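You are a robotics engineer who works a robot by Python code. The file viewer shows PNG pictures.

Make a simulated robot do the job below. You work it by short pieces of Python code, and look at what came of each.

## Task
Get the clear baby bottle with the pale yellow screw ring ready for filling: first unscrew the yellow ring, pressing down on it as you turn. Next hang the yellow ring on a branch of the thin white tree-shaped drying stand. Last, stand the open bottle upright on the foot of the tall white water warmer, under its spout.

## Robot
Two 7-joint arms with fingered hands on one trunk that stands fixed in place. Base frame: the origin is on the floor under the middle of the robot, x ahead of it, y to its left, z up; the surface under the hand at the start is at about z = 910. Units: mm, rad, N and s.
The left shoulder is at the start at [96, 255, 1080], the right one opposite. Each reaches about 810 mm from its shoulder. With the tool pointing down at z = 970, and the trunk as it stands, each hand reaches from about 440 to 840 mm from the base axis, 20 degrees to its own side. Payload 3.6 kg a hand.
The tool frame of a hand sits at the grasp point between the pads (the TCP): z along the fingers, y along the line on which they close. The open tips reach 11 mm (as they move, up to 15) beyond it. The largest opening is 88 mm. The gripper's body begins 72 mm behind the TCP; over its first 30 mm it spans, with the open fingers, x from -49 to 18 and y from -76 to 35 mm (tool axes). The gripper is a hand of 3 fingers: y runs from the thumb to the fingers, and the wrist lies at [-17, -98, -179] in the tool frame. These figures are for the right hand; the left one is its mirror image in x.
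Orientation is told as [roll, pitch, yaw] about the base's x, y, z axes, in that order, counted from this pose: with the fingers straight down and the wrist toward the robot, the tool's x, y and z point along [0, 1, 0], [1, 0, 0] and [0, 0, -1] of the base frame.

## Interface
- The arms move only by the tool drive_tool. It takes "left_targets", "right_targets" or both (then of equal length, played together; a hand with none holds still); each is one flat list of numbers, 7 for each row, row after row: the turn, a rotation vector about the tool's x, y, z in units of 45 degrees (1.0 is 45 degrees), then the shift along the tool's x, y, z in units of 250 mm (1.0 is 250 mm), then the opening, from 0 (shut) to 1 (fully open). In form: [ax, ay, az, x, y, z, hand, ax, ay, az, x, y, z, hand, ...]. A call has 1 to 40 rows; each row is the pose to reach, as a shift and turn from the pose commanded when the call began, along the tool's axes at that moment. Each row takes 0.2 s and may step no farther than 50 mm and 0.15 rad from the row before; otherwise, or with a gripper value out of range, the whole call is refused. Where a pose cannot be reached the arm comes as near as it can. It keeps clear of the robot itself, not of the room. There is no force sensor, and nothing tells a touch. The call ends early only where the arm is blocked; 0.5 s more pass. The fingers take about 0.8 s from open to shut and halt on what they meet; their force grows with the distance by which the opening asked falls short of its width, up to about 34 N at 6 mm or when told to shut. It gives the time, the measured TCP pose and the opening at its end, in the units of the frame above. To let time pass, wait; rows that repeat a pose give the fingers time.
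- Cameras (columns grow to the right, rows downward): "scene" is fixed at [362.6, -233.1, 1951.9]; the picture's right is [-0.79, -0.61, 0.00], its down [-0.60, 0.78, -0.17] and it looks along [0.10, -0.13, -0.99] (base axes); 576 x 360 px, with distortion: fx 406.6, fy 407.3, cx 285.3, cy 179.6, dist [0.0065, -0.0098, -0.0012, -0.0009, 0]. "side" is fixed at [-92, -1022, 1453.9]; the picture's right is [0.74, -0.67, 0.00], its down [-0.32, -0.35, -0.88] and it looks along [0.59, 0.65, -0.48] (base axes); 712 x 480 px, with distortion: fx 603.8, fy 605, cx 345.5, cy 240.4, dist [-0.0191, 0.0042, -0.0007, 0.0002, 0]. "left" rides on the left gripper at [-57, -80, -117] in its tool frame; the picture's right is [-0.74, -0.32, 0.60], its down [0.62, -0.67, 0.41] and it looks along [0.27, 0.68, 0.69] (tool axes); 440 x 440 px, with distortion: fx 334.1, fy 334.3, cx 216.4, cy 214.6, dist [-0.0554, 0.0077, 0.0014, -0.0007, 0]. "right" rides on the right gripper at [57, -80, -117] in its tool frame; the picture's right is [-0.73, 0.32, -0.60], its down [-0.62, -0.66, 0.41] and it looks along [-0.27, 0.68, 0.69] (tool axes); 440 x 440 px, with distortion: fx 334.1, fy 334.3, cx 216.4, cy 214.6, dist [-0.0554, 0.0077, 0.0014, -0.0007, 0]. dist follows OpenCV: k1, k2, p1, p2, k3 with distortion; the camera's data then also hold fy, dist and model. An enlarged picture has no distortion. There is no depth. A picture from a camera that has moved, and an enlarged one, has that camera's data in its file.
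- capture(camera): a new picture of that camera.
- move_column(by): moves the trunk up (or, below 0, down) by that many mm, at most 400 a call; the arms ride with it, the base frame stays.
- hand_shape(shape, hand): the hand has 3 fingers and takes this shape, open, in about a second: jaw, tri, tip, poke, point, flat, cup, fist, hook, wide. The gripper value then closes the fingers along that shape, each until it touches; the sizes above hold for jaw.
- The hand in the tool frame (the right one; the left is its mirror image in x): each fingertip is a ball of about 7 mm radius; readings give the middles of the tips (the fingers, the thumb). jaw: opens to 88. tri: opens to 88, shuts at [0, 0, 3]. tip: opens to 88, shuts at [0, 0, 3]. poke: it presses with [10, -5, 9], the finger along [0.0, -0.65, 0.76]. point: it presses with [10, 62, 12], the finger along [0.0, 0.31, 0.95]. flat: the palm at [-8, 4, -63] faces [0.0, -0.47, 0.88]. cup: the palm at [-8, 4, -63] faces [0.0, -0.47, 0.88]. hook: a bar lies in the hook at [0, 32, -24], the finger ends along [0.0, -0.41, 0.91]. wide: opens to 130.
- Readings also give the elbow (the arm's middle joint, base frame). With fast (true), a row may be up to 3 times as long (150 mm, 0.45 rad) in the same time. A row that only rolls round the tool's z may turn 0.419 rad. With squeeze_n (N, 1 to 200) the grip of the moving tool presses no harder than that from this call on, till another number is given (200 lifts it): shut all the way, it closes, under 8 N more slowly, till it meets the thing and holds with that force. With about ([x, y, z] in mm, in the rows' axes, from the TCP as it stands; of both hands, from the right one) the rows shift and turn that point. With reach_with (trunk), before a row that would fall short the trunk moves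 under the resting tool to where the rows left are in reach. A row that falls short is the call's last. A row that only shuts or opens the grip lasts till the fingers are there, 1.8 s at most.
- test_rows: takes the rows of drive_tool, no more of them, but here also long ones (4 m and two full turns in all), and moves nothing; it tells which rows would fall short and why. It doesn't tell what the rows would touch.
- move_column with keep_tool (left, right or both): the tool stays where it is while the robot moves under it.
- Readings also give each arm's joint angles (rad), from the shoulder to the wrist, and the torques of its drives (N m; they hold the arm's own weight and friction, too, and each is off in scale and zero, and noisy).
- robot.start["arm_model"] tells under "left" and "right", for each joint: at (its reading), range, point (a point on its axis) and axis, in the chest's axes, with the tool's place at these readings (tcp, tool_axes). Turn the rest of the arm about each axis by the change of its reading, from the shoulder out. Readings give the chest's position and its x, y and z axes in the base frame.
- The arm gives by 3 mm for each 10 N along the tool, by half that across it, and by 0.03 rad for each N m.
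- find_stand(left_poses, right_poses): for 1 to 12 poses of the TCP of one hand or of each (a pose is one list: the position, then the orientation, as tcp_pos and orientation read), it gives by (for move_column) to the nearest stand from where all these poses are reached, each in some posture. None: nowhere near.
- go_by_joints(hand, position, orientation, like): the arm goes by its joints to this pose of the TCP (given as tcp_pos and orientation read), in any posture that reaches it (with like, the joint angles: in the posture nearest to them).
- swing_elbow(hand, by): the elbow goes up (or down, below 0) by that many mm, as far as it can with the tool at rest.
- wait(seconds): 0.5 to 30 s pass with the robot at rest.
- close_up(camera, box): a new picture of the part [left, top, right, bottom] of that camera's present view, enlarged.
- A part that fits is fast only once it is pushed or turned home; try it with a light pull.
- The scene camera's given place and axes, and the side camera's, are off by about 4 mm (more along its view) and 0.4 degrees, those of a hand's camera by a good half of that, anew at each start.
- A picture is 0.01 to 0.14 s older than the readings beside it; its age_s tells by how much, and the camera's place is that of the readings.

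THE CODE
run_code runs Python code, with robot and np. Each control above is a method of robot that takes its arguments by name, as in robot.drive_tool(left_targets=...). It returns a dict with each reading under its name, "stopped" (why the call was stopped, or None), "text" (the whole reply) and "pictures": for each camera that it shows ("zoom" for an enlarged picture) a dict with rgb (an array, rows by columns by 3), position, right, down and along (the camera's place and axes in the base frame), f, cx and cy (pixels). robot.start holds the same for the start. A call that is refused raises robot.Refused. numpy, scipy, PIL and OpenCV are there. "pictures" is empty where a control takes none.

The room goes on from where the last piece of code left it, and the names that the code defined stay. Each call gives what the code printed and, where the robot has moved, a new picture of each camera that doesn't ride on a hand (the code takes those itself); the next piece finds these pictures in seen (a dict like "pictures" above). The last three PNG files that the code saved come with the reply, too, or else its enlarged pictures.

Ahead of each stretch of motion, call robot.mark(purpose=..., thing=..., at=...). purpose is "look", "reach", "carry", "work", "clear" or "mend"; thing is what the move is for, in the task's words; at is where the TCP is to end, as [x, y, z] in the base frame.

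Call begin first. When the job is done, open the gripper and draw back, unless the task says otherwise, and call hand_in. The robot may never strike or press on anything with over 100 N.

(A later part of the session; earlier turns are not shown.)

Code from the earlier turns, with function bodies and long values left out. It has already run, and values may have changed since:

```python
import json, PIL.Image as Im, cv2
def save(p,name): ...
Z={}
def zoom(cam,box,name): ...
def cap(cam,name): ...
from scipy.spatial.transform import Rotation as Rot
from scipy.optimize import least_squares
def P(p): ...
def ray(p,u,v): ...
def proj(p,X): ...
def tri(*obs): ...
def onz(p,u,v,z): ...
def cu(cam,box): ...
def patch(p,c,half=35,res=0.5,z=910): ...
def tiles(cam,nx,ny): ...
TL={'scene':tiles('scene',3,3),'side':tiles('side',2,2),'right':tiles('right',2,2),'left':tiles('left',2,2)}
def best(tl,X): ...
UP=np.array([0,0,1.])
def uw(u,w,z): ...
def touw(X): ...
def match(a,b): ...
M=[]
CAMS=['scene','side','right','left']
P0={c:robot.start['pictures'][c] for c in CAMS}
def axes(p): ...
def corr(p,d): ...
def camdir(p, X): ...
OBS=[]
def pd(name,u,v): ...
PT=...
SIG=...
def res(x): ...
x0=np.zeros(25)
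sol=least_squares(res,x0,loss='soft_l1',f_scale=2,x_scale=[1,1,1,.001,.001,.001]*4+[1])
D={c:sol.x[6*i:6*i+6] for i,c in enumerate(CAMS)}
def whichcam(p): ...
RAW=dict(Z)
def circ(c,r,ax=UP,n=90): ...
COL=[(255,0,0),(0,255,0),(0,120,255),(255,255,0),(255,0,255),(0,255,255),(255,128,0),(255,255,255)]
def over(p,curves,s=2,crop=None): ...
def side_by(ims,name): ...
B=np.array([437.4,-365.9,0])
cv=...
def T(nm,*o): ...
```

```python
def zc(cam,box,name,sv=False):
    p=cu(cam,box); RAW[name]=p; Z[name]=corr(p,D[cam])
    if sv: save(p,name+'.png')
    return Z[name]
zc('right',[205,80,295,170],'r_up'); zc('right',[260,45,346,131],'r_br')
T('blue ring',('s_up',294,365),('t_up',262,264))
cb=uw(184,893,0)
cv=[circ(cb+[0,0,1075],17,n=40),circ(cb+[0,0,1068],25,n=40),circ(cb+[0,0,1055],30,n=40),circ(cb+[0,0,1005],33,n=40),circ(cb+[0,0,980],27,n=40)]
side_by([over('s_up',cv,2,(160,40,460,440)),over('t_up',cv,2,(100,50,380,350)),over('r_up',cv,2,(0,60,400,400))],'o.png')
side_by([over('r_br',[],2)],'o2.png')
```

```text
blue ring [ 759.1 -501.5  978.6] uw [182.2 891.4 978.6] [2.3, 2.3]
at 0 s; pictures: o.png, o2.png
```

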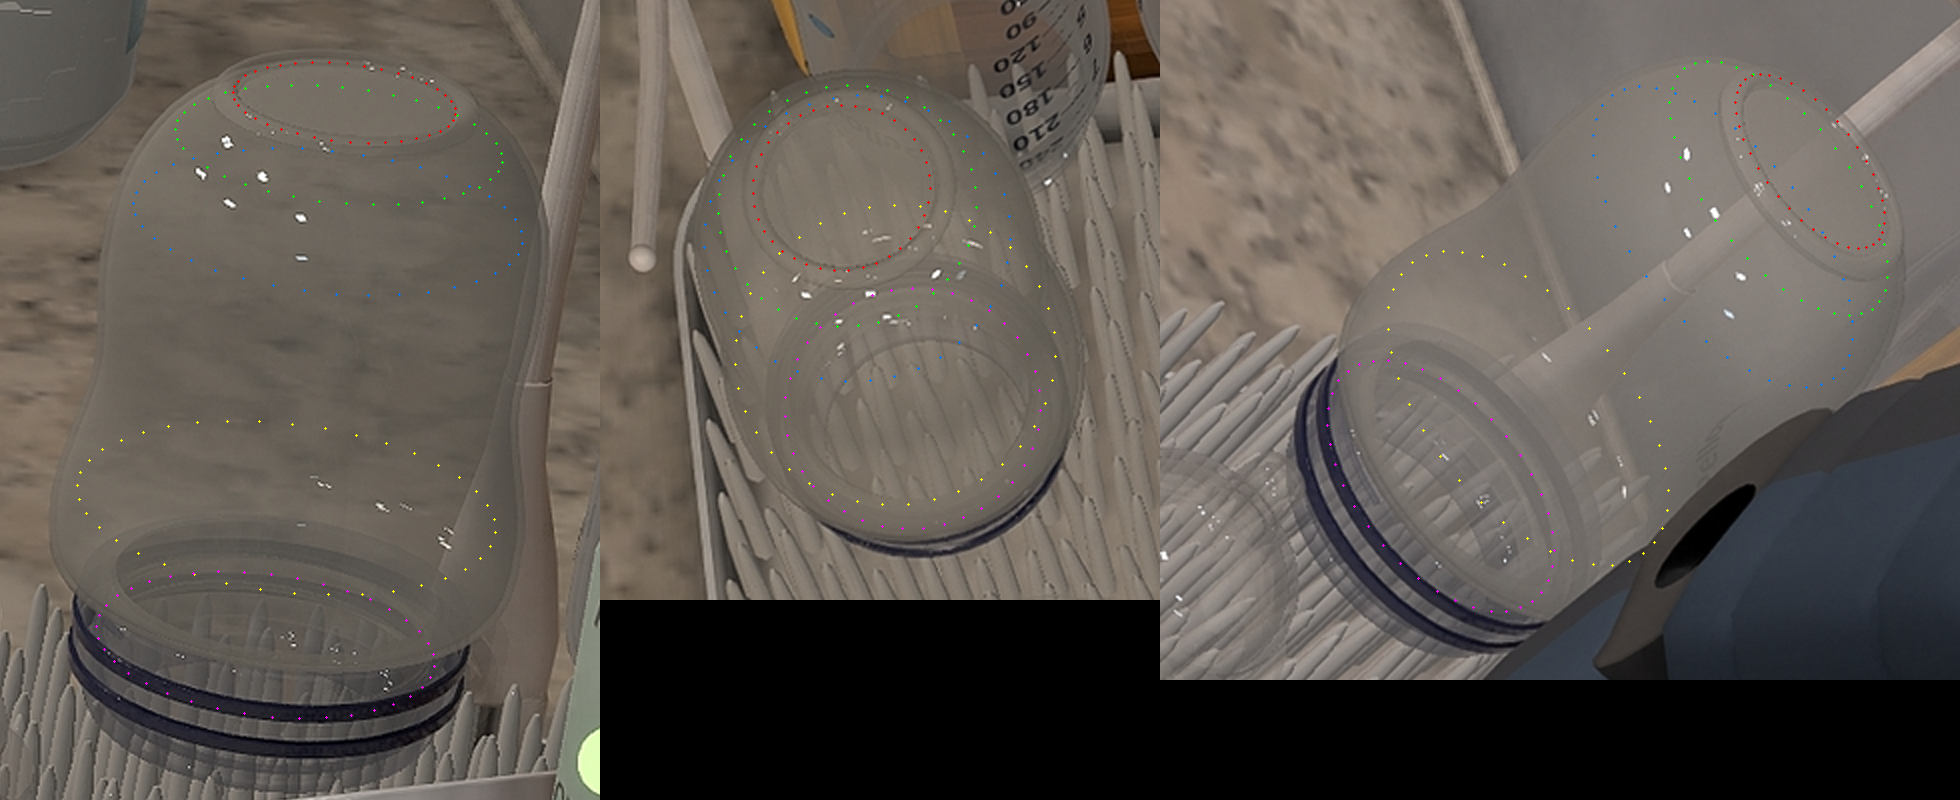

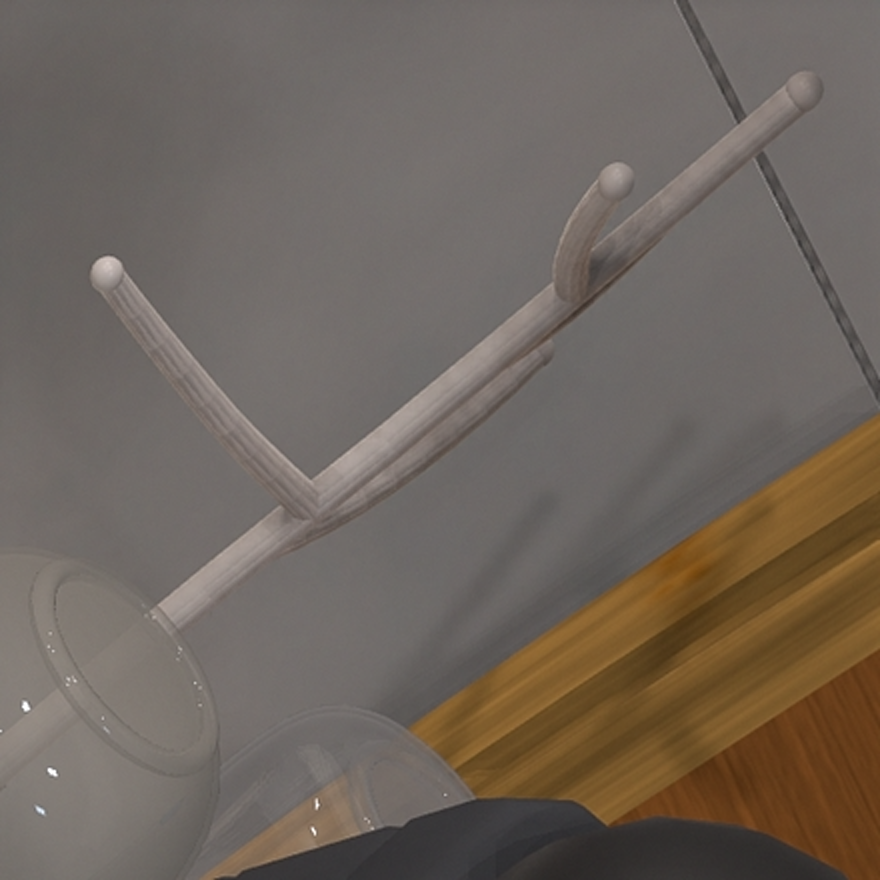

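```python
AM=robot.start['arm_model']
R0=np.array([[0,1,0],[1,0,0],[0,0,-1.]]).T
def ori2R(o): return Rot.from_euler('xyz',o).as_matrix()@R0
def R2ori(R): return Rot.from_matrix(R@R0.T).as_euler('xyz')
def chest(r): return np.array(r['chest position']),np.array(r['chest axes']).T
def fk(side,q,ch,full=False):
    m=AM[side]; R=np.eye(3); t=np.zeros(3); pts=[];axs=[]
    for i in range(7):
        a=np.array(m['axis'][i]);a/=np.linalg.norm(a);p=np.array(m['point'][i])
        pts.append(ch[0]+ch[1]@(R@p+t)); axs.append(ch[1]@R@a)
        Ri=Rot.from_rotvec(a*(q[i]-m['at'][i])).as_matrix(); t=R@(p-Ri@p)+t; R=R@Ri
    pos=ch[0]+ch[1]@(R@np.array(m['tcp'])+t); Rt=ch[1]@R@np.array(m['tool_axes']).T
    return (pos,Rt,np.array(pts),np.array(axs)) if full else (pos,Rt)
def jac(side,q,ch):
    p,R,pts,axs=fk(side,q,ch,True); return p,R,np.vstack([np.cross(axs,p-pts).T,axs.T]),pts
def ik(side,pos,R,q0,ch,it=60,mid=0.0):
    rg=np.array(AM[side]['range']); lo,hi=rg[:,0]+.03,rg[:,1]-.03; q=np.clip(np.array(q0,float),lo,hi)
    for k in range(it):
        p,Rt,J,pts=jac(side,q,ch); e=np.r_[(pos-p)/200,Rot.from_matrix(R@Rt.T).as_rotvec()]; J=J.copy();J[:3]/=200
        if np.linalg.norm(e)<1e-3 and (mid==0 or k>12): break
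        free=np.ones(7)
        for _ in range(3):
            Jf=J*free; Jp=Jf.T@np.linalg.inv(Jf@Jf.T+1e-3*np.eye(6)); dq=Jp@e
            if mid: s=(q-(lo+hi)/2)/((hi-lo)/2); dq+=(np.eye(7)-Jp@Jf)@(-mid*s**5*free)
            bad=((q+dq<lo)&(q<=lo+1e-6))|((q+dq>hi)&(q>=hi-1e-6))
            if not bad.any(): break
            free[bad]=0
        dq*=min(1,.3/max(1e-9,np.abs(dq).max())); q=np.clip(q+dq,lo,hi)
    p,Rt,pts,_=fk(side,q,ch,True)
    return q,np.linalg.norm(pos-p)+200*np.linalg.norm(Rot.from_matrix(R@Rt.T).as_rotvec()),pts
S=robot.start; CH=chest(S)
for s in('left','right'): print(fk(s,S[s+'_joint angles'],CH)[0].round(1),S[s+'_tcp_pos'])
def side_R(hand,head,pitch):
    h,p=np.radians(head),np.radians(pitch); z=np.array([np.cos(h)*np.cos(p),np.sin(h)*np.cos(p),-np.sin(p)])
    y=np.array([-np.sin(h),np.cos(h),0])*(1 if hand=='left' else -1); return np.stack([np.cross(y,z),y,z],1)
def down_R(yaw): return ori2R([0,0,np.radians(yaw)])
np.set_printoptions(suppress=True,linewidth=170,precision=2)
for dz in(0,100,200):
    ch=(CH[0]+[0,0,dz],CH[1]); print('dz',dz)
    for head in(-70,-85,-100):
        q,e,pts=ik('left',B+[0,0,956],side_R('left',head,13),S['left_joint angles'],ch,mid=.1); print(' L',head,q,round(e,1),'elbow',pts[3].round(),'wrist',pts[5].round())
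    for sg in(1,-1):
        q=S['right_joint angles']
        for yaw in range(0,sg*181,sg*30):
            q,e,pts=ik('right',B+[0,0,1019],down_R(yaw),q,ch,mid=.1); print(' R',yaw,q,round(e,1),'elbow',pts[3].round())
```

```text
[ 452.7  -68.7 1293.9] [457.1, -68.3, 1292.2]
[ 341.5 -455.9 1203.1] [345.1, -457.2, 1200.4]
dz 0
 L -70 [ 1.16 -0.37 -1.45  1.34 -0.41 -1.41  2.64] 207.9 elbow [329. 113. 923.] wrist [ 338. -174.  956.]
 L -85 [ 1.52 -0.37 -1.72  1.32 -0.05 -0.98  2.97] 76.6 elbow [ 367.  113. 1006.] wrist [ 352. -173.  970.]
 L -100 [ 1.28 -0.37 -1.42  1.27  0.06 -0.58  2.4 ] 0.1 elbow [345. 113. 951.] wrist [ 372. -173.  980.]
 R 0 [ 0.13  1.68  0.48  2.3   1.47 -1.33  0.81] 0.0 elbow [ 126. -564. 1126.]
 R 30 [ 0.13  1.61  0.46  2.15  1.77 -1.23  0.11] 0.0 elbow [ 124. -567. 1105.]
 R 60 [-0.03  1.76  0.49  1.95  2.2  -1.2  -0.62] 0.0 elbow [ 137. -560. 1143.]
 R 90 [-0.33  1.91  0.67  1.75  2.48 -1.39 -1.23] 0.0 elbow [ 177. -544. 1173.]
 R 120 [-0.54  2.06  0.81  1.6   2.56 -1.66 -1.69] 0.0 elbow [ 223. -521. 1188.]
 R 150 [-0.63  2.2   0.86  1.53  2.52 -1.88 -2.12] 0.0 elbow [ 257. -495. 1202.]
 R 180 [-0.58  2.33  0.77  1.58  2.41 -1.98 -2.58] 0.1 elbow [ 273. -468. 1228.]
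 R 0 [ 0.13  1.68  0.48  2.3   1.47 -1.33  0.81] 0.0 elbow [ 126. -564. 1126.]
 R -30 [ 0.06  1.98  0.44  2.35  1.41 -1.4   1.49] 0.0 elbow [ 141. -537. 1210.]
 R -60 [-0.08  2.25  0.5   2.28  1.56 -1.53  2.04] 0.0 elbow [ 179. -491. 1270.]
 R -90 [-0.22  2.41  0.54  2.12  1.81 -1.67  2.46] 0.0 elbow [ 218. -452. 1292.]
 R -120 [-0.31  2.52  0.51  1.91  2.08 -1.76  2.79] 0.0 elbow [ 246. -425. 1297.]
 R -150 [-0.35  2.54  0.41  1.69  2.34 -1.82  2.97] 33.2 elbow [ 257. -424. 1290.]
 R -180 [-0.34  2.54  0.16  1.52  2.67 -1.78  2.97] 100.0 elbow [ 253. -430. 1288.]
dz 100
 L -70 [ 0.99 -0.37 -1.63  1.13 -0.55 -1.18  2.81] 167.1 elbow [294. 113. 981.] wrist [ 317. -172.  937.]
 L -85 [ 1.1  -0.37 -1.64  1.13 -0.46 -0.8   2.89] 68.9 elbow [ 314.  113. 1003.] wrist [ 342. -172.  960.]
 L -100 [ 1.17 -0.37 -1.61  1.09 -0.34 -0.41  2.81] 4.4 elbow [ 327.  113. 1021.] wrist [ 373. -170.  979.]
 R 0 [ 0.17  1.41  0.19  2.39  1.11 -1.34  0.81] 0.0 elbow [ 124. -565. 1135.]
 R 30 [ 0.07  1.36  0.33  2.23  1.47 -1.21  0.08] 0.0 elbow [ 116. -563. 1120.]
 R 60 [ 0.49  1.39 -0.11  2.02  1.84 -1.26 -0.58] 0.0 elbow [ 141. -562. 1132.]
 R 90 [ 0.88  1.21 -0.41  1.82  1.95 -1.63 -1.04] 0.0 elbow [ 193. -544. 1103.]
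 R 120 [ 1.19  1.12 -0.74  1.67  2.03 -1.89 -1.46] 0.0 elbow [ 237. -528. 1114.]
 R 150 [ 1.72  1.09 -1.44  1.61  2.14 -1.95 -1.95] 0.0 elbow [ 267. -518. 1174.]
 R 180 [ 2.04  0.98 -1.89  1.66  2.12 -1.98 -2.43] 0.0 elbow [ 289. -499. 1224.]
 R 0 [ 0.17  1.41  0.19  2.39  1.11 -1.34  0.81] 0.0 elbow [ 124. -565. 1135.]
 R -30 [ 0.82  1.29 -0.46  2.45  0.9  -1.79  1.37] 0.1 elbow [ 176. -552. 1114.]
 R -60 [ 1.82  1.23 -1.55  2.37  1.07 -1.96  2.07] 0.0 elbow [ 229. -540. 1186.]
 R -90 [ 2.22  1.03 -2.03  2.2   1.42 -1.96  2.65] 0.0 elbow [ 268. -509. 1248.]
 R -120 [ 2.55  0.73 -2.54  1.98  1.88 -1.68  2.97] 3.4 elbow [ 288. -450. 1334.]
 R -150 [ 2.43  0.71 -2.54  1.61  2.18 -1.79  2.97] 66.6 elbow [ 307. -445. 1314.]
 R -180 [ 2.26  0.68 -2.54  1.2   2.42 -1.94  2.97] 139.7 elbow [ 331. -439. 1277.]
dz 200
 L -70 [ 0.7  -0.37 -1.45  1.   -0.96 -0.71  2.97] 76.6 elbow [ 234.  113. 1036.] wrist [ 299. -162.  974.]
 L -85 [ 0.78 -0.37 -1.46  0.94 -0.91 -0.48  2.97] 47.2 elbow [ 253.  113. 1047.] wrist [ 329. -156.  974.]
 L -100 [ 0.92 -0.37 -1.52  0.9  -0.78 -0.24  2.97] 28.9 elbow [ 283.  113. 1071.] wrist [ 366. -153.  993.]
 R 0 [ 0.05  0.98  0.13  2.35  0.75 -1.4   0.57] 0.0 elbow [ 100. -517. 1106.]
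 R 30 [-0.02  1.16  0.17  2.19  1.22 -1.11 -0.02] 0.0 elbow [  98. -544. 1156.]
 R 60 [ 0.23  1.24 -0.07  1.99  1.65 -1.16 -0.69] 0.0 elbow [ 129. -550. 1177.]
 R 90 [ 0.61  1.15 -0.36  1.79  1.81 -1.49 -1.2 ] 0.0 elbow [ 176. -536. 1164.]
 R 120 [ 0.93  1.07 -0.68  1.64  1.86 -1.77 -1.62] 0.0 elbow [ 224. -521. 1171.]
 R 150 [ 1.28  1.03 -1.13  1.58  1.89 -1.9  -2.03] 0.0 elbow [ 263. -510. 1204.]
 R 180 [ 1.61  0.98 -1.6   1.62  1.87 -1.92 -2.45] 0.0 elbow [ 292. -498. 1247.]
 R 0 [ 0.05  0.98  0.13  2.35  0.75 -1.4   0.57] 0.0 elbow [ 100. -517. 1106.]
 R -30 [ 0.27  0.96 -0.15  2.4   0.45 -1.75  1.14] 0.0 elbow [ 138. -509. 1099.]
 R -60 [ 1.01  1.16 -1.03  2.33  0.66 -1.95  2.  ] 0.0 elbow [ 215. -531. 1188.]
 R -90 [ 1.7   1.04 -1.78  2.16  1.11 -1.95  2.68] 0.0 elbow [ 277. -511. 1261.]
 R -120 [ 1.72  0.98 -1.77  1.92  1.42 -1.98  2.97] 25.6 elbow [ 293. -499. 1265.]
 R -150 [ 2.18  0.69 -2.54  1.54  2.12 -1.61  2.97] 70.3 elbow [ 337. -440. 1359.]
 R -180 [ 2.03  0.67 -2.54  1.16  2.42 -1.74  2.97] 126.8 elbow [ 348. -437. 1321.]
at 0 s; pictures: none, as the robot has not moved
```

```python
def pose(r,s): return np.array(r[s+'_tcp_pos'],float),ori2R(r[s+'_orientation'])
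CMD={s:(np.array(S[s+'_tcp_pos']),ori2R([0,0,0])) for s in('left','right')}
def row(base,p,R,g):
    return list(Rot.from_matrix(base[1].T@R).as_rotvec()/(np.pi/4))+list(base[1].T@(np.array(p)-base[0])/250)+[g]
def flat(rows): return [float(x) for r in rows for x in r]
for head in(-95,-105,-115,-125):
  for pitch in(8,15):
    R=side_R('left',head,pitch);p=B+[0,0,957]
    q,e,pts=ik('left',p,R,S['left_joint angles'],CH,mid=.1)
    t=robot.test_rows(left_targets=flat([row(CMD['left'],p-R[:,2]*90+[0,0,60],R,1),row(CMD['left'],p,R,1)]))
    f=robot.find_stand(left_poses=[list(p)+list(R2ori(R))])
    print(head,pitch,q,round(e,1),pts[3].round(),pts[5].round(),'|',t['text'],'|',f['text'])
```

```text
-95 8 [ 1.37 -0.37 -1.58  1.28 -0.18 -0.66  2.88] 2.5 [354. 113. 970.] [ 357. -176.  965.] | every row is in reach
left fingertips at the last pose, as now bent (base frame): [[486.0, -374.0, 967.0], [486.0, -371.0, 948.0], [385.0, -362.0, 958.0]] | by: -100.0
-95 15 [ 1.46 -0.37 -1.61  1.3   0.03 -0.72  2.73] 11.7 [363. 113. 994.] [ 360. -176.  985.] | every row is in reach
left fingertips at the last pose, as now bent (base frame): [[486.0, -375.0, 967.0], [486.0, -370.0, 947.0], [385.0, -362.0, 958.0]] | by: -100.0
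-105 8 [ 1.17 -0.37 -1.32  1.22  0.16 -0.41  2.19] 0.1 [331. 114. 927.] [ 389. -167.  965.] | every row is in reach
left fingertips at the last pose, as now bent (base frame): [[484.0, -383.0, 967.0], [484.0, -380.0, 948.0], [386.0, -353.0, 958.0]] | by: -200.0
-105 15 [ 1.25 -0.37 -1.35  1.24  0.29 -0.52  2.1 ] 0.1 [343. 114. 947.] [ 389. -169.  987.] | every row is in reach
left fingertips at the last pose, as now bent (base frame): [[483.0, -384.0, 967.0], [485.0, -379.0, 947.0], [386.0, -353.0, 958.0]] | by: -200.0
-115 8 [ 1.3  -0.36 -1.4   1.1   0.81 -0.2   1.7 ] 0.0 [351. 118. 957.] [ 425. -162.  965.] | every row is in reach
left fingertips at the last pose, as now bent (base frame): [[480.0, -391.0, 967.0], [481.0, -388.0, 948.0], [389.0, -345.0, 958.0]] | by: -200.0
-115 15 [ 1.35 -0.36 -1.39  1.13  0.83 -0.33  1.65] 0.0 [356. 117. 969.] [ 424. -164.  987.] | every row is in reach
left fingertips at the last pose, as now bent (base frame): [[479.0, -392.0, 967.0], [482.0, -387.0, 947.0], [389.0, -345.0, 958.0]] | by: -200.0
-125 8 [ 1.45 -0.37 -1.55  0.95  2.55 -0.2   0.17] 5.2 [363. 113. 993.] [ 457. -159.  966.] | every row is in reach
left fingertips at the last pose, as now bent (base frame): [[475.0, -398.0, 967.0], [476.0, -396.0, 948.0], [393.0, -337.0, 958.0]] | by: -200.0
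-125 15 [ 1.51 -0.37 -1.56  0.98  2.1  -0.22  0.61] 4.5 [ 367.  113. 1009.] [ 457. -161.  987.] | every row is in reach
left fingertips at the last pose, as now bent (base frame): [[474.0, -399.0, 967.0], [477.0, -395.0, 947.0], [393.0, -337.0, 958.0]] | by: -200.0
at 0 s; pictures: scene, side
```

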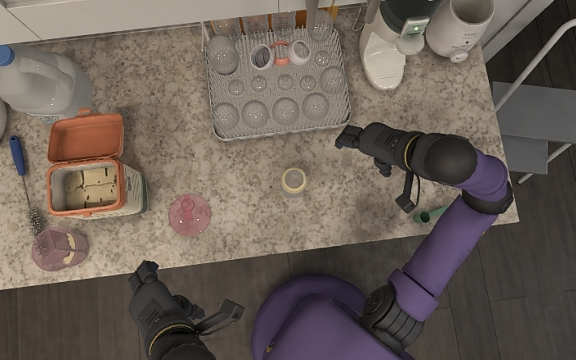

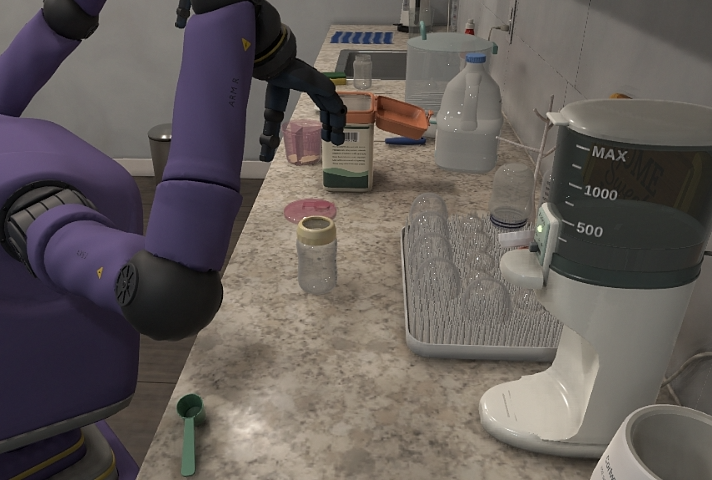

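```python
from scipy.interpolate import CubicSpline, PchipInterpolator
from scipy.spatial.transform import RotationSpline, Slerp
GR={'left':1.0,'right':1.0}
def plan(side,wps,vmax=42,wmax=.13,n=None,start=None,g0=None):
    """wps: list of (pos,R,grip). smooth path, eased at both ends -> list of (p,R,g)"""
    st=start or CMD[side]; ps=[st[0]]+[np.array(w[0],float) for w in wps]; Rs=[st[1]]+[w[1] for w in wps]; gs=[GR[side] if g0 is None else g0]+[w[2] for w in wps]
    seg=[max(np.linalg.norm(ps[i+1]-ps[i])/vmax,np.linalg.norm(Rot.from_matrix(Rs[i].T@Rs[i+1]).as_rotvec())/wmax,1e-3) for i in range(len(wps))]
    s=np.r_[0,np.cumsum(seg)]; fp=PchipInterpolator(s,np.array(ps)); fg=PchipInterpolator(s,gs)
    rv=np.array([Rot.from_matrix(R@Rs[0].T).as_rotvec() for R in Rs]); fr=PchipInterpolator(s,rv)
    N=n or int(np.ceil(s[-1]))+2
    while True:
        k=np.arange(N)+.5; v=np.minimum(1,np.minimum(k/2.0,(N-k)/2.5)); t=np.cumsum(v)/v.sum()*s[-1]
        out=[(fp(x),Rot.from_rotvec(fr(x)).as_matrix()@Rs[0],float(np.clip(fg(x),0,1))) for x in t]
        prev=[(ps[0],Rs[0])]+out[:-1]
        if all(np.linalg.norm(a[0]-b[0])<=min(49,vmax*1.15) and np.linalg.norm(Rot.from_matrix(a[1].T@b[1]).as_rotvec())<=min(.148,wmax*1.15) for a,b in zip(out,prev)) or n: return out
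        N+=1
def rows_of(side,path): return flat([row(CMD[side],*w) for w in path])
def show(r,sides=('left','right')):
    print('t',r['t'],'stopped',r['stopped'],'chest',r['chest position'])
    for s in sides:
        p,R=pose(r,s); print(s,p,'err',(p-CMD[s][0]).round(1),'rot err(base)',Rot.from_matrix(R@CMD[s][1].T).as_rotvec().round(3).tolist(),'open',r[s+'_opening'],'\n   q',r[s+'_joint angles'],'tau',r[s+'_joint torques'],'elbow',r[s+'_elbow'])
LAST=S
def go(left=None,right=None,test=False,quiet=False,**kw):
    global LAST
    a={}
    if left: a['left_targets']=rows_of('left',left)
    if right: a['right_targets']=rows_of('right',right)
    if test: print(robot.test_rows(**a)['text']); return
    r=robot.drive_tool(**a,**kw); LAST=r
    for s,pth in(('left',left),('right',right)):
        if pth: CMD[s]=(np.array(pth[-1][0]),pth[-1][1]); GR[s]=pth[-1][2]
    if r['stopped']: print('STOPPED',r['text'])
    if not quiet: show(r,[s for s,p in(('left',left),('right',right)) if p])
    return r
RL=side_R('left',-103,12); PL=B+[0,0,956]
preL=PL-RL[:,2]*60
Y0=-90
wl=[(PL-RL[:,2]*115+[0,0,75],side_R('left',-103,24),1),(preL,RL,1)]
wr=[(B+[0,0,1068],down_R(Y0),1)]
n=max(len(plan('left',wl)),len(plan('right',wr))); pl=plan('left',wl,n=n); pr=plan('right',wr,n=n); print(n)
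ql=S['left_joint angles'];qr=S['right_joint angles']
for a,b in zip(pl,pr):
    ql,e,pts=ik('left',a[0],a[1],ql,CH,mid=.05); qr,e2,pts2=ik('right',b[0],b[1],qr,CH,mid=.05)
    print(a[0].round(),pts[5].round(),pts[3].round(),round(e),'|',b[0].round(),pts2[5].round(),round(e2))
go(pl,pr,test=True)
go(right=[(B+[0,0,1068],down_R(-90),1)]+[(B+[0,0,1015],down_R(y),1) for y in range(-90,161,25)],test=True)
```

```text
15
[ 458.  -73. 1288.] [ 361.  -49. 1467.] [ 309.  181. 1298.] 0 | [ 347. -455. 1198.] [ 249. -469. 1377.] 0
[ 459.  -86. 1274.] [ 365.  -41. 1451.] [ 318.  197. 1294.] 0 | [ 352. -450. 1190.] [ 253. -455. 1369.] 0
[ 460. -105. 1255.] [ 371.  -33. 1425.] [ 333.  215. 1281.] 0 | [ 360. -443. 1180.] [ 261. -435. 1359.] 0
[ 461. -123. 1234.] [ 376.  -28. 1395.] [ 349.  228. 1264.] 0 | [ 367. -436. 1169.] [ 269. -416. 1348.] 0
[ 461. -142. 1212.] [ 382.  -26. 1361.] [ 363.  238. 1243.] 0 | [ 374. -429. 1159.] [ 280. -397. 1338.] 0
[ 462. -160. 1188.] [ 388.  -26. 1324.] [ 377.  243. 1219.] 0 | [ 381. -422. 1149.] [ 292. -379. 1328.] 0
[ 462. -179. 1164.] [ 393.  -29. 1285.] [ 388.  245. 1193.] 0 | [ 388. -414. 1138.] [ 305. -361. 1317.] 0
[ 463. -198. 1138.] [ 397.  -35. 1244.] [ 398.  243. 1164.] 0 | [ 396. -407. 1128.] [ 319. -344. 1307.] 0
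[ 463. -217. 1112.] [ 401.  -44. 1202.] [ 405.  237. 1130.] 0 | [ 403. -400. 1118.] [ 335. -328. 1297.] 0
[ 463. -236. 1085.] [ 403.  -54. 1159.] [ 408.  227. 1090.] 0 | [ 410. -393. 1107.] [ 351. -313. 1286.] 0
[ 463. -255. 1057.] [ 406.  -67. 1116.] [ 405.  214. 1045.] 0 | [ 417. -386. 1097.] [ 368. -299. 1276.] 0
[ 461. -274. 1028.] [ 405.  -82. 1072.] [394. 198. 998.] 0 | [ 424. -379. 1087.] [ 387. -287. 1266.] 0
[ 455. -293.  995.] [ 400.  -98. 1026.] [373. 180. 953.] 0 | [ 432. -372. 1076.] [ 405. -276. 1255.] 0
[ 452. -305.  975.] [ 397. -109.  999.] [356. 168. 927.] 0 | [ 436. -367. 1070.] [ 417. -270. 1249.] 0
[ 451. -309.  968.] [ 395. -113.  989.] [348. 163. 916.] 0 | [ 437. -366. 1068.] [ 421. -268. 1247.] 0
every row is in reach
left fingertips at the last pose, as now bent (base frame): [[497.0, -324.0, 979.0], [498.0, -320.0, 959.0], [399.0, -298.0, 969.0]]
right fingertips at the last pose, as now bent (base frame): [[446.0, -416.0, 1067.0], [426.0, -416.0, 1067.0], [436.0, -314.0, 1069.0]]
every row is in reach
right fingertips at the last pose, as now bent (base frame): [[385.0, -357.0, 1014.0], [392.0, -338.0, 1014.0], [484.0, -382.0, 1016.0]]
at 0 s; pictures: scene, side
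```

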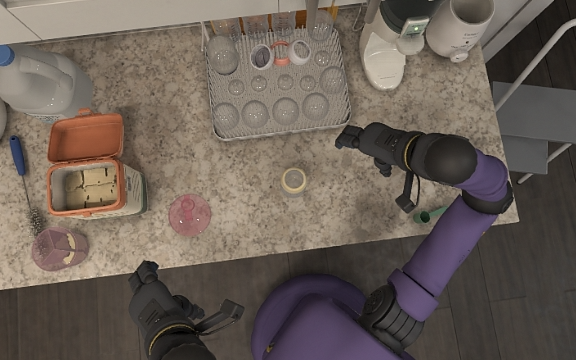

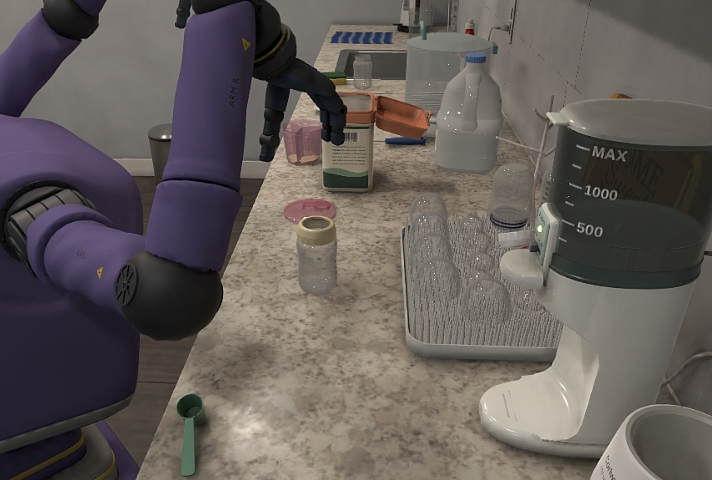

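```python
robot.mark(purpose='reach',thing='clear baby bottle (left hand) and its yellow ring (right hand)',at=[float(x) for x in B+[0,0,1019]])
r=go(pl,pr)
def capc(cam,name,sv=True):
    p=robot.capture(camera=cam)['pictures'][cam]; RAW[name]=p; Z[name]=corr(p,D[cam]); return Z[name]
capc('left','l1');capc('right','r1')
def botcv(B,dz=0): return [circ(B+[0,0,1027+dz],21.5,n=40),circ(B+[0,0,1019+dz],30,n=40),circ(B+[0,0,1005+dz],30.5,n=40),circ(B+[0,0,930],32.5,n=40)]
side_by([over('l1',botcv(B),2),over('r1',botcv(B),2)],'o.png')
```

```text
t 4.1 stopped None chest [81.3, -1.7, 1082.3]
left [ 449.1 -309.1  968.7] err [-1.5 -0.4  0.2] rot err(base) [0.003, -0.001, -0.001] open 87.7 
   q [1.361, -0.159, -1.45, 1.513, 0.164, -0.569, 2.433] tau [11.61, -2.39, 6.98, 1.64, -0.57, 0.27, -0.12] elbow [377.5, 177.4, 964.3]
right [ 435.5 -364.5 1069.8] err [-1.9  1.4  1.8] rot err(base) [0.002, 0.0, 0.003] open 87.8 
   q [-0.115, 2.426, 0.578, 2.049, 1.881, -1.763, 2.347] tau [6.88, 4.28, 2.94, -3.67, -0.43, -0.26, 0.1] elbow [196.6, -443.6, 1303.8]
at 4 s; pictures: scene, side, o.png
```

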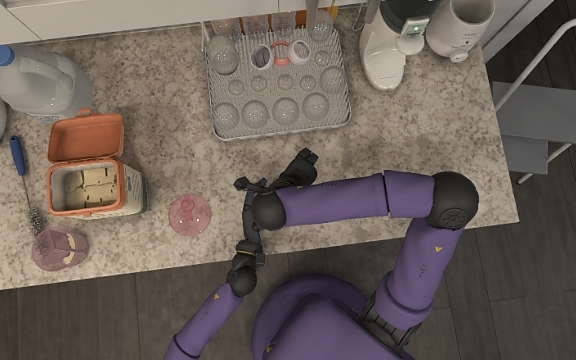

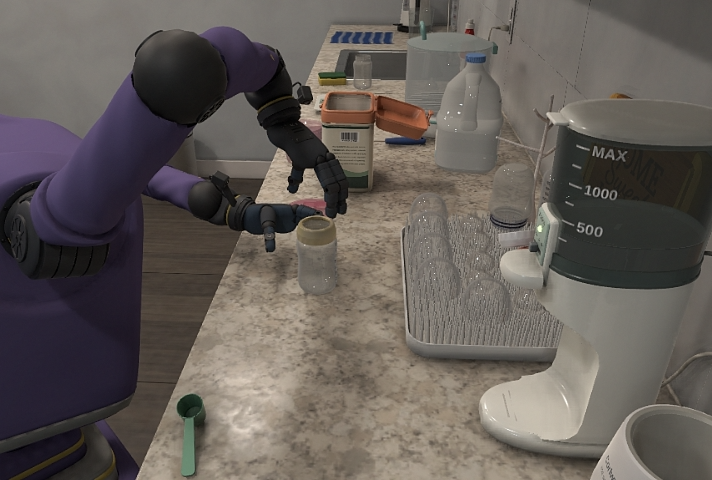

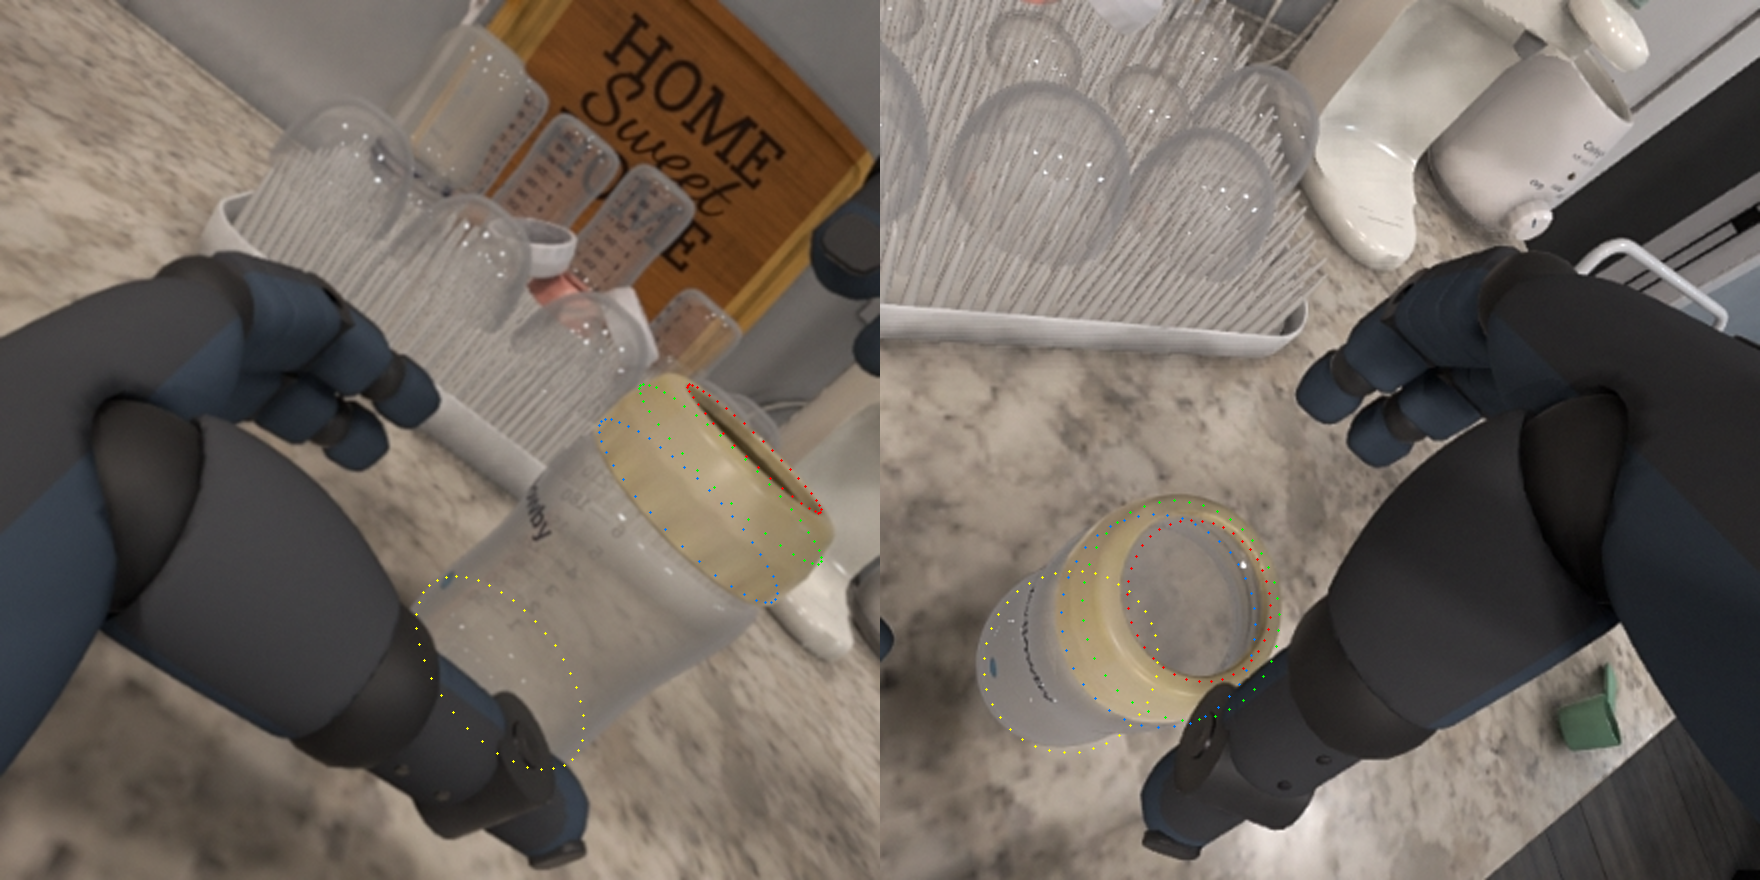

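```python
VIEWS=[]  # (cam, raw picture, list of (scene dir, cam dir))
def add_view(cam,urange=(-420,760),wrange=(430,1020),step=25):
    tl=tiles(cam,2,2); raw=tl[0]; tlc=[corr(p,D[cam]) for p in tl]; sc=[corr(p,D['scene']) for p in TL['scene']]; out=[]; dd=[]
    for u in range(*urange,step):
        for w in range(*wrange,step):
            X=uw(u,w,911.5); bb=best(tlc,X)
            if bb is None or bb[0]<40: continue
            b=best(sc,X)
            if b[0]<40: continue
            a,ok=patch(b[1],X,20,z=911.5)
            if ok<1: continue
            c,ok=patch(bb[1],X,28,z=911.5)
            if ok<.9: continue
            s,dx,dy=match(a,c)
            if s>.9: out.append((camdir(b[1],X),camdir(bb[1],X+[dx,dy,0]))); dd.append((dx,dy))
    print(cam,len(out),np.median(dd,0) if dd else None); 
    if out: VIEWS.append((cam,raw,out))
add_view('right');add_view('left')
def res2(x):
    r=list(res(x[:25])); sc=corr(P0['scene'],x[:6]); As=axes(sc); z=x[24]
    for k,(cam,raw,out) in enumerate(VIEWS):
        i=CAMS.index(cam); e=x[25+6*k:31+6*k]; c=corr(corr(raw,x[6*i:6*i+6]),e); A=axes(c); r+=list(e/[.6,.6,.6,.002,.002,.002])
        for a,b in out:
            d=As@a; d2=A@b
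            r+=list(((sc['position']+d*(z-sc['position'][2])/d[2])-(c['position']+d2*(z-c['position'][2])/d2[2]))[:2]/.6)
    return np.array(r)
def refit():
    global D,sol2
    x0=np.r_[sol.x,np.zeros(6*len(VIEWS))]
    sol2=least_squares(res2,x0,loss='soft_l1',f_scale=2,x_scale=[1,1,1,.001,.001,.001]*4+[1]+[1,1,1,.001,.001,.001]*len(VIEWS),max_nfev=25)
    D={c:sol2.x[6*i:6*i+6] for i,c in enumerate(CAMS)}
    for c in CAMS: print(c,D[c][:3].round(1),np.degrees(D[c][3:]).round(2))
    print('z',sol2.x[24],sol2.x[25:].reshape(-1,6)*[1,1,1,57.3,57.3,57.3])
    for k in list(Z):
        if k in RAW:
            c=whichcam(RAW[k]) or ('left' if k[0]=='l' else 'right'); Z[k]=corr(RAW[k],D[c])
refit()
Bh=T('hole',('s_bot',342,162),('t_bot',295,172),('r_bot',243,142))
zc('right',[200,0,400,150],'r1_w'); zc('right',[40,230,220,390],'r1_b'); zc('left',[280,170,430,320],'l1_b')
B2=np.r_[Bh[:2],0]
side_by([over('l1_b',botcv(B2,Bh[2]-1027),2),over('r1_b',botcv(B2,Bh[2]-1027),2)],'o.png'); side_by([over('r1_w',[],3)],'o2.png')
```

```text
right 9 [ 1.69 -0.78]
left 59 [-4.66  0.3 ]
scene [-1.2  2.6  1.7] [-0.35  0.17 -0.01]
side [-0.8 -2.4  8.3] [-0.21  0.18 -0.02]
right [2.1 0.8 2.3] [-0.14  0.04 -0.18]
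left [ 1.2 -1.   1.9] [-0.02  0.14 -0.05]
z 910.987637017609 [[ 0.08 -0.1   0.14  0.02 -0.14 -0.21]
 [-0.02 -0.28 -0.21  0.05 -0.03 -0.12]]
hole [ 438.3 -367.  1026.2] uw [  50.4  569.4 1026.2] [0.3, 0.2, 0.2]
at 4 s; pictures: o.png, o2.png
```

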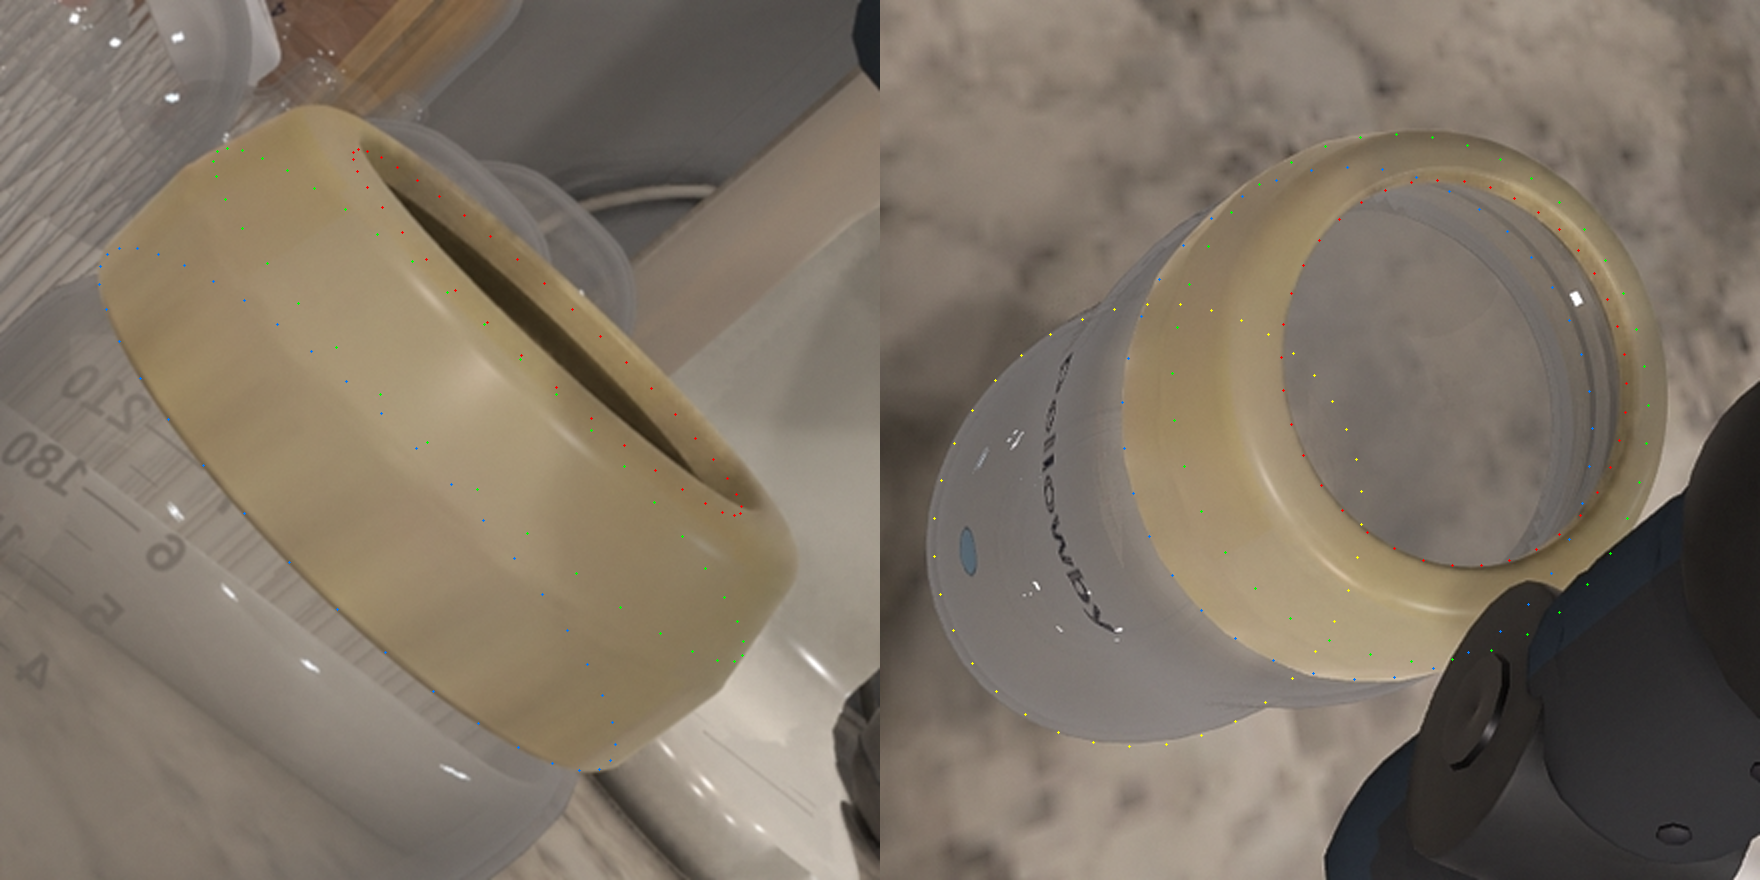

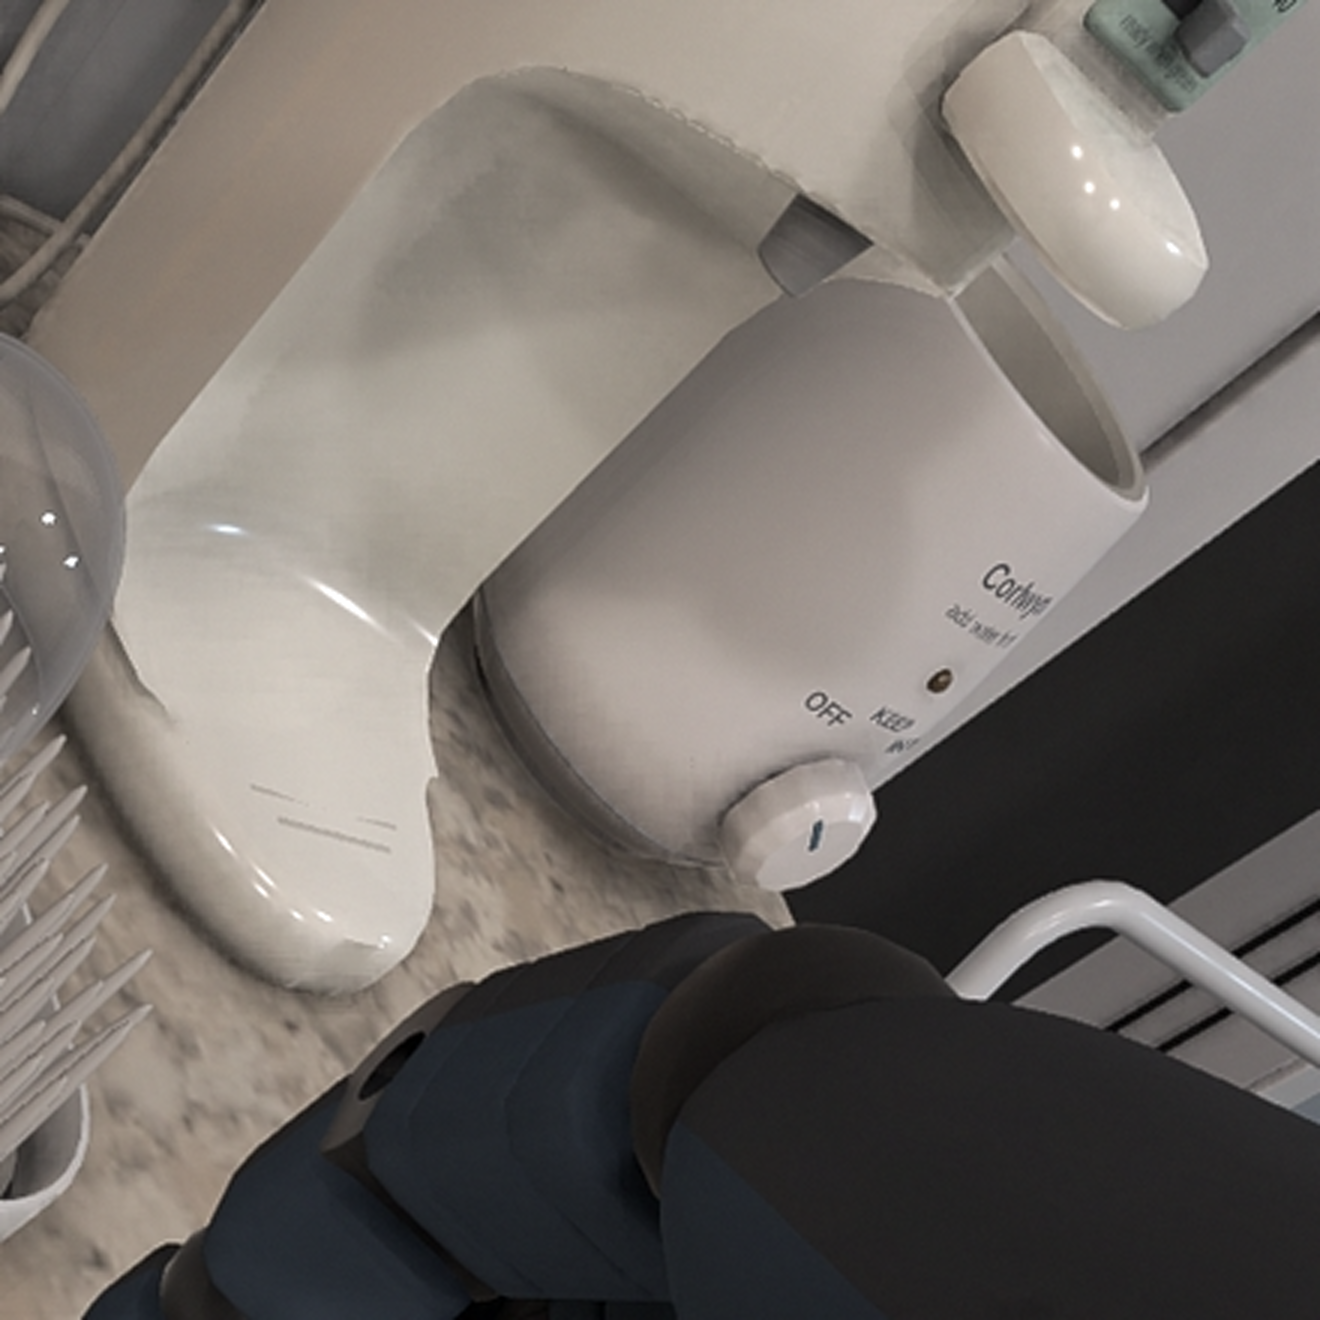

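```python
B=B2.copy()
def rebase(s,r=None):
    r=r or LAST; CMD[s]=(pose(r,s)[0],CMD[s][1])
rebase('left');rebase('right')
PL=B+[0,0,957]
pl=plan('left',[(PL,RL,.95)],n=5); pr=plan('right',[(B+[0,0,1019],down_R(Y0),.92)],n=5)
pl+= [(PL,RL,.95),(PL,RL,0)]; pr+=[pr[-1],pr[-1]]
robot.mark(purpose='reach',thing='clear baby bottle (left hand) and its yellow ring (right hand)',at=[float(x) for x in PL])
r=go(pl,pr); print(r['left_fingertips'],r['right_fingertips'])
capc('left','l2');capc('right','r2');zc('side',[240,170,390,310],'s2')
side_by([over('l2',botcv(B,-.8),2),over('r2',botcv(B,-.8),2)],'o.png');side_by([over('s2',botcv(B,-.8),2)],'o2.png')
```

```text
t 7.2 stopped None chest [81.2, -1.9, 1082.5]
left [ 438.9 -364.5  957. ] err [0.6 2.5 0. ] rot err(base) [0.003, -0.001, -0.001] open 50.2 
   q [1.325, -0.354, -1.454, 1.265, 0.112, -0.511, 2.426] tau [11.42, -4.02, 5.77, 1.66, -0.44, 0.23, -0.11] elbow [348.9, 118.0, 961.3]
right [ 438.4 -368.3 1019.4] err [ 0.1 -1.3  0.4] rot err(base) [0.002, 0.001, 0.003] open 80.4 
   q [-0.199, 2.416, 0.531, 2.122, 1.808, -1.665, 2.445] tau [7.38, 3.87, 2.91, -3.41, -0.42, -0.3, 0.09] elbow [214.1, -450.7, 1295.8]
[[-9.7, 38.7, 3.6], [9.6, 38.4, 4.0], [-1.0, -33.1, 2.8]] [[10.0, 47.5, 4.4], [-10.3, 47.6, 3.8], [0.0, -48.4, 1.2]]
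at 7 s; pictures: scene, side, o.png, o2.png
```

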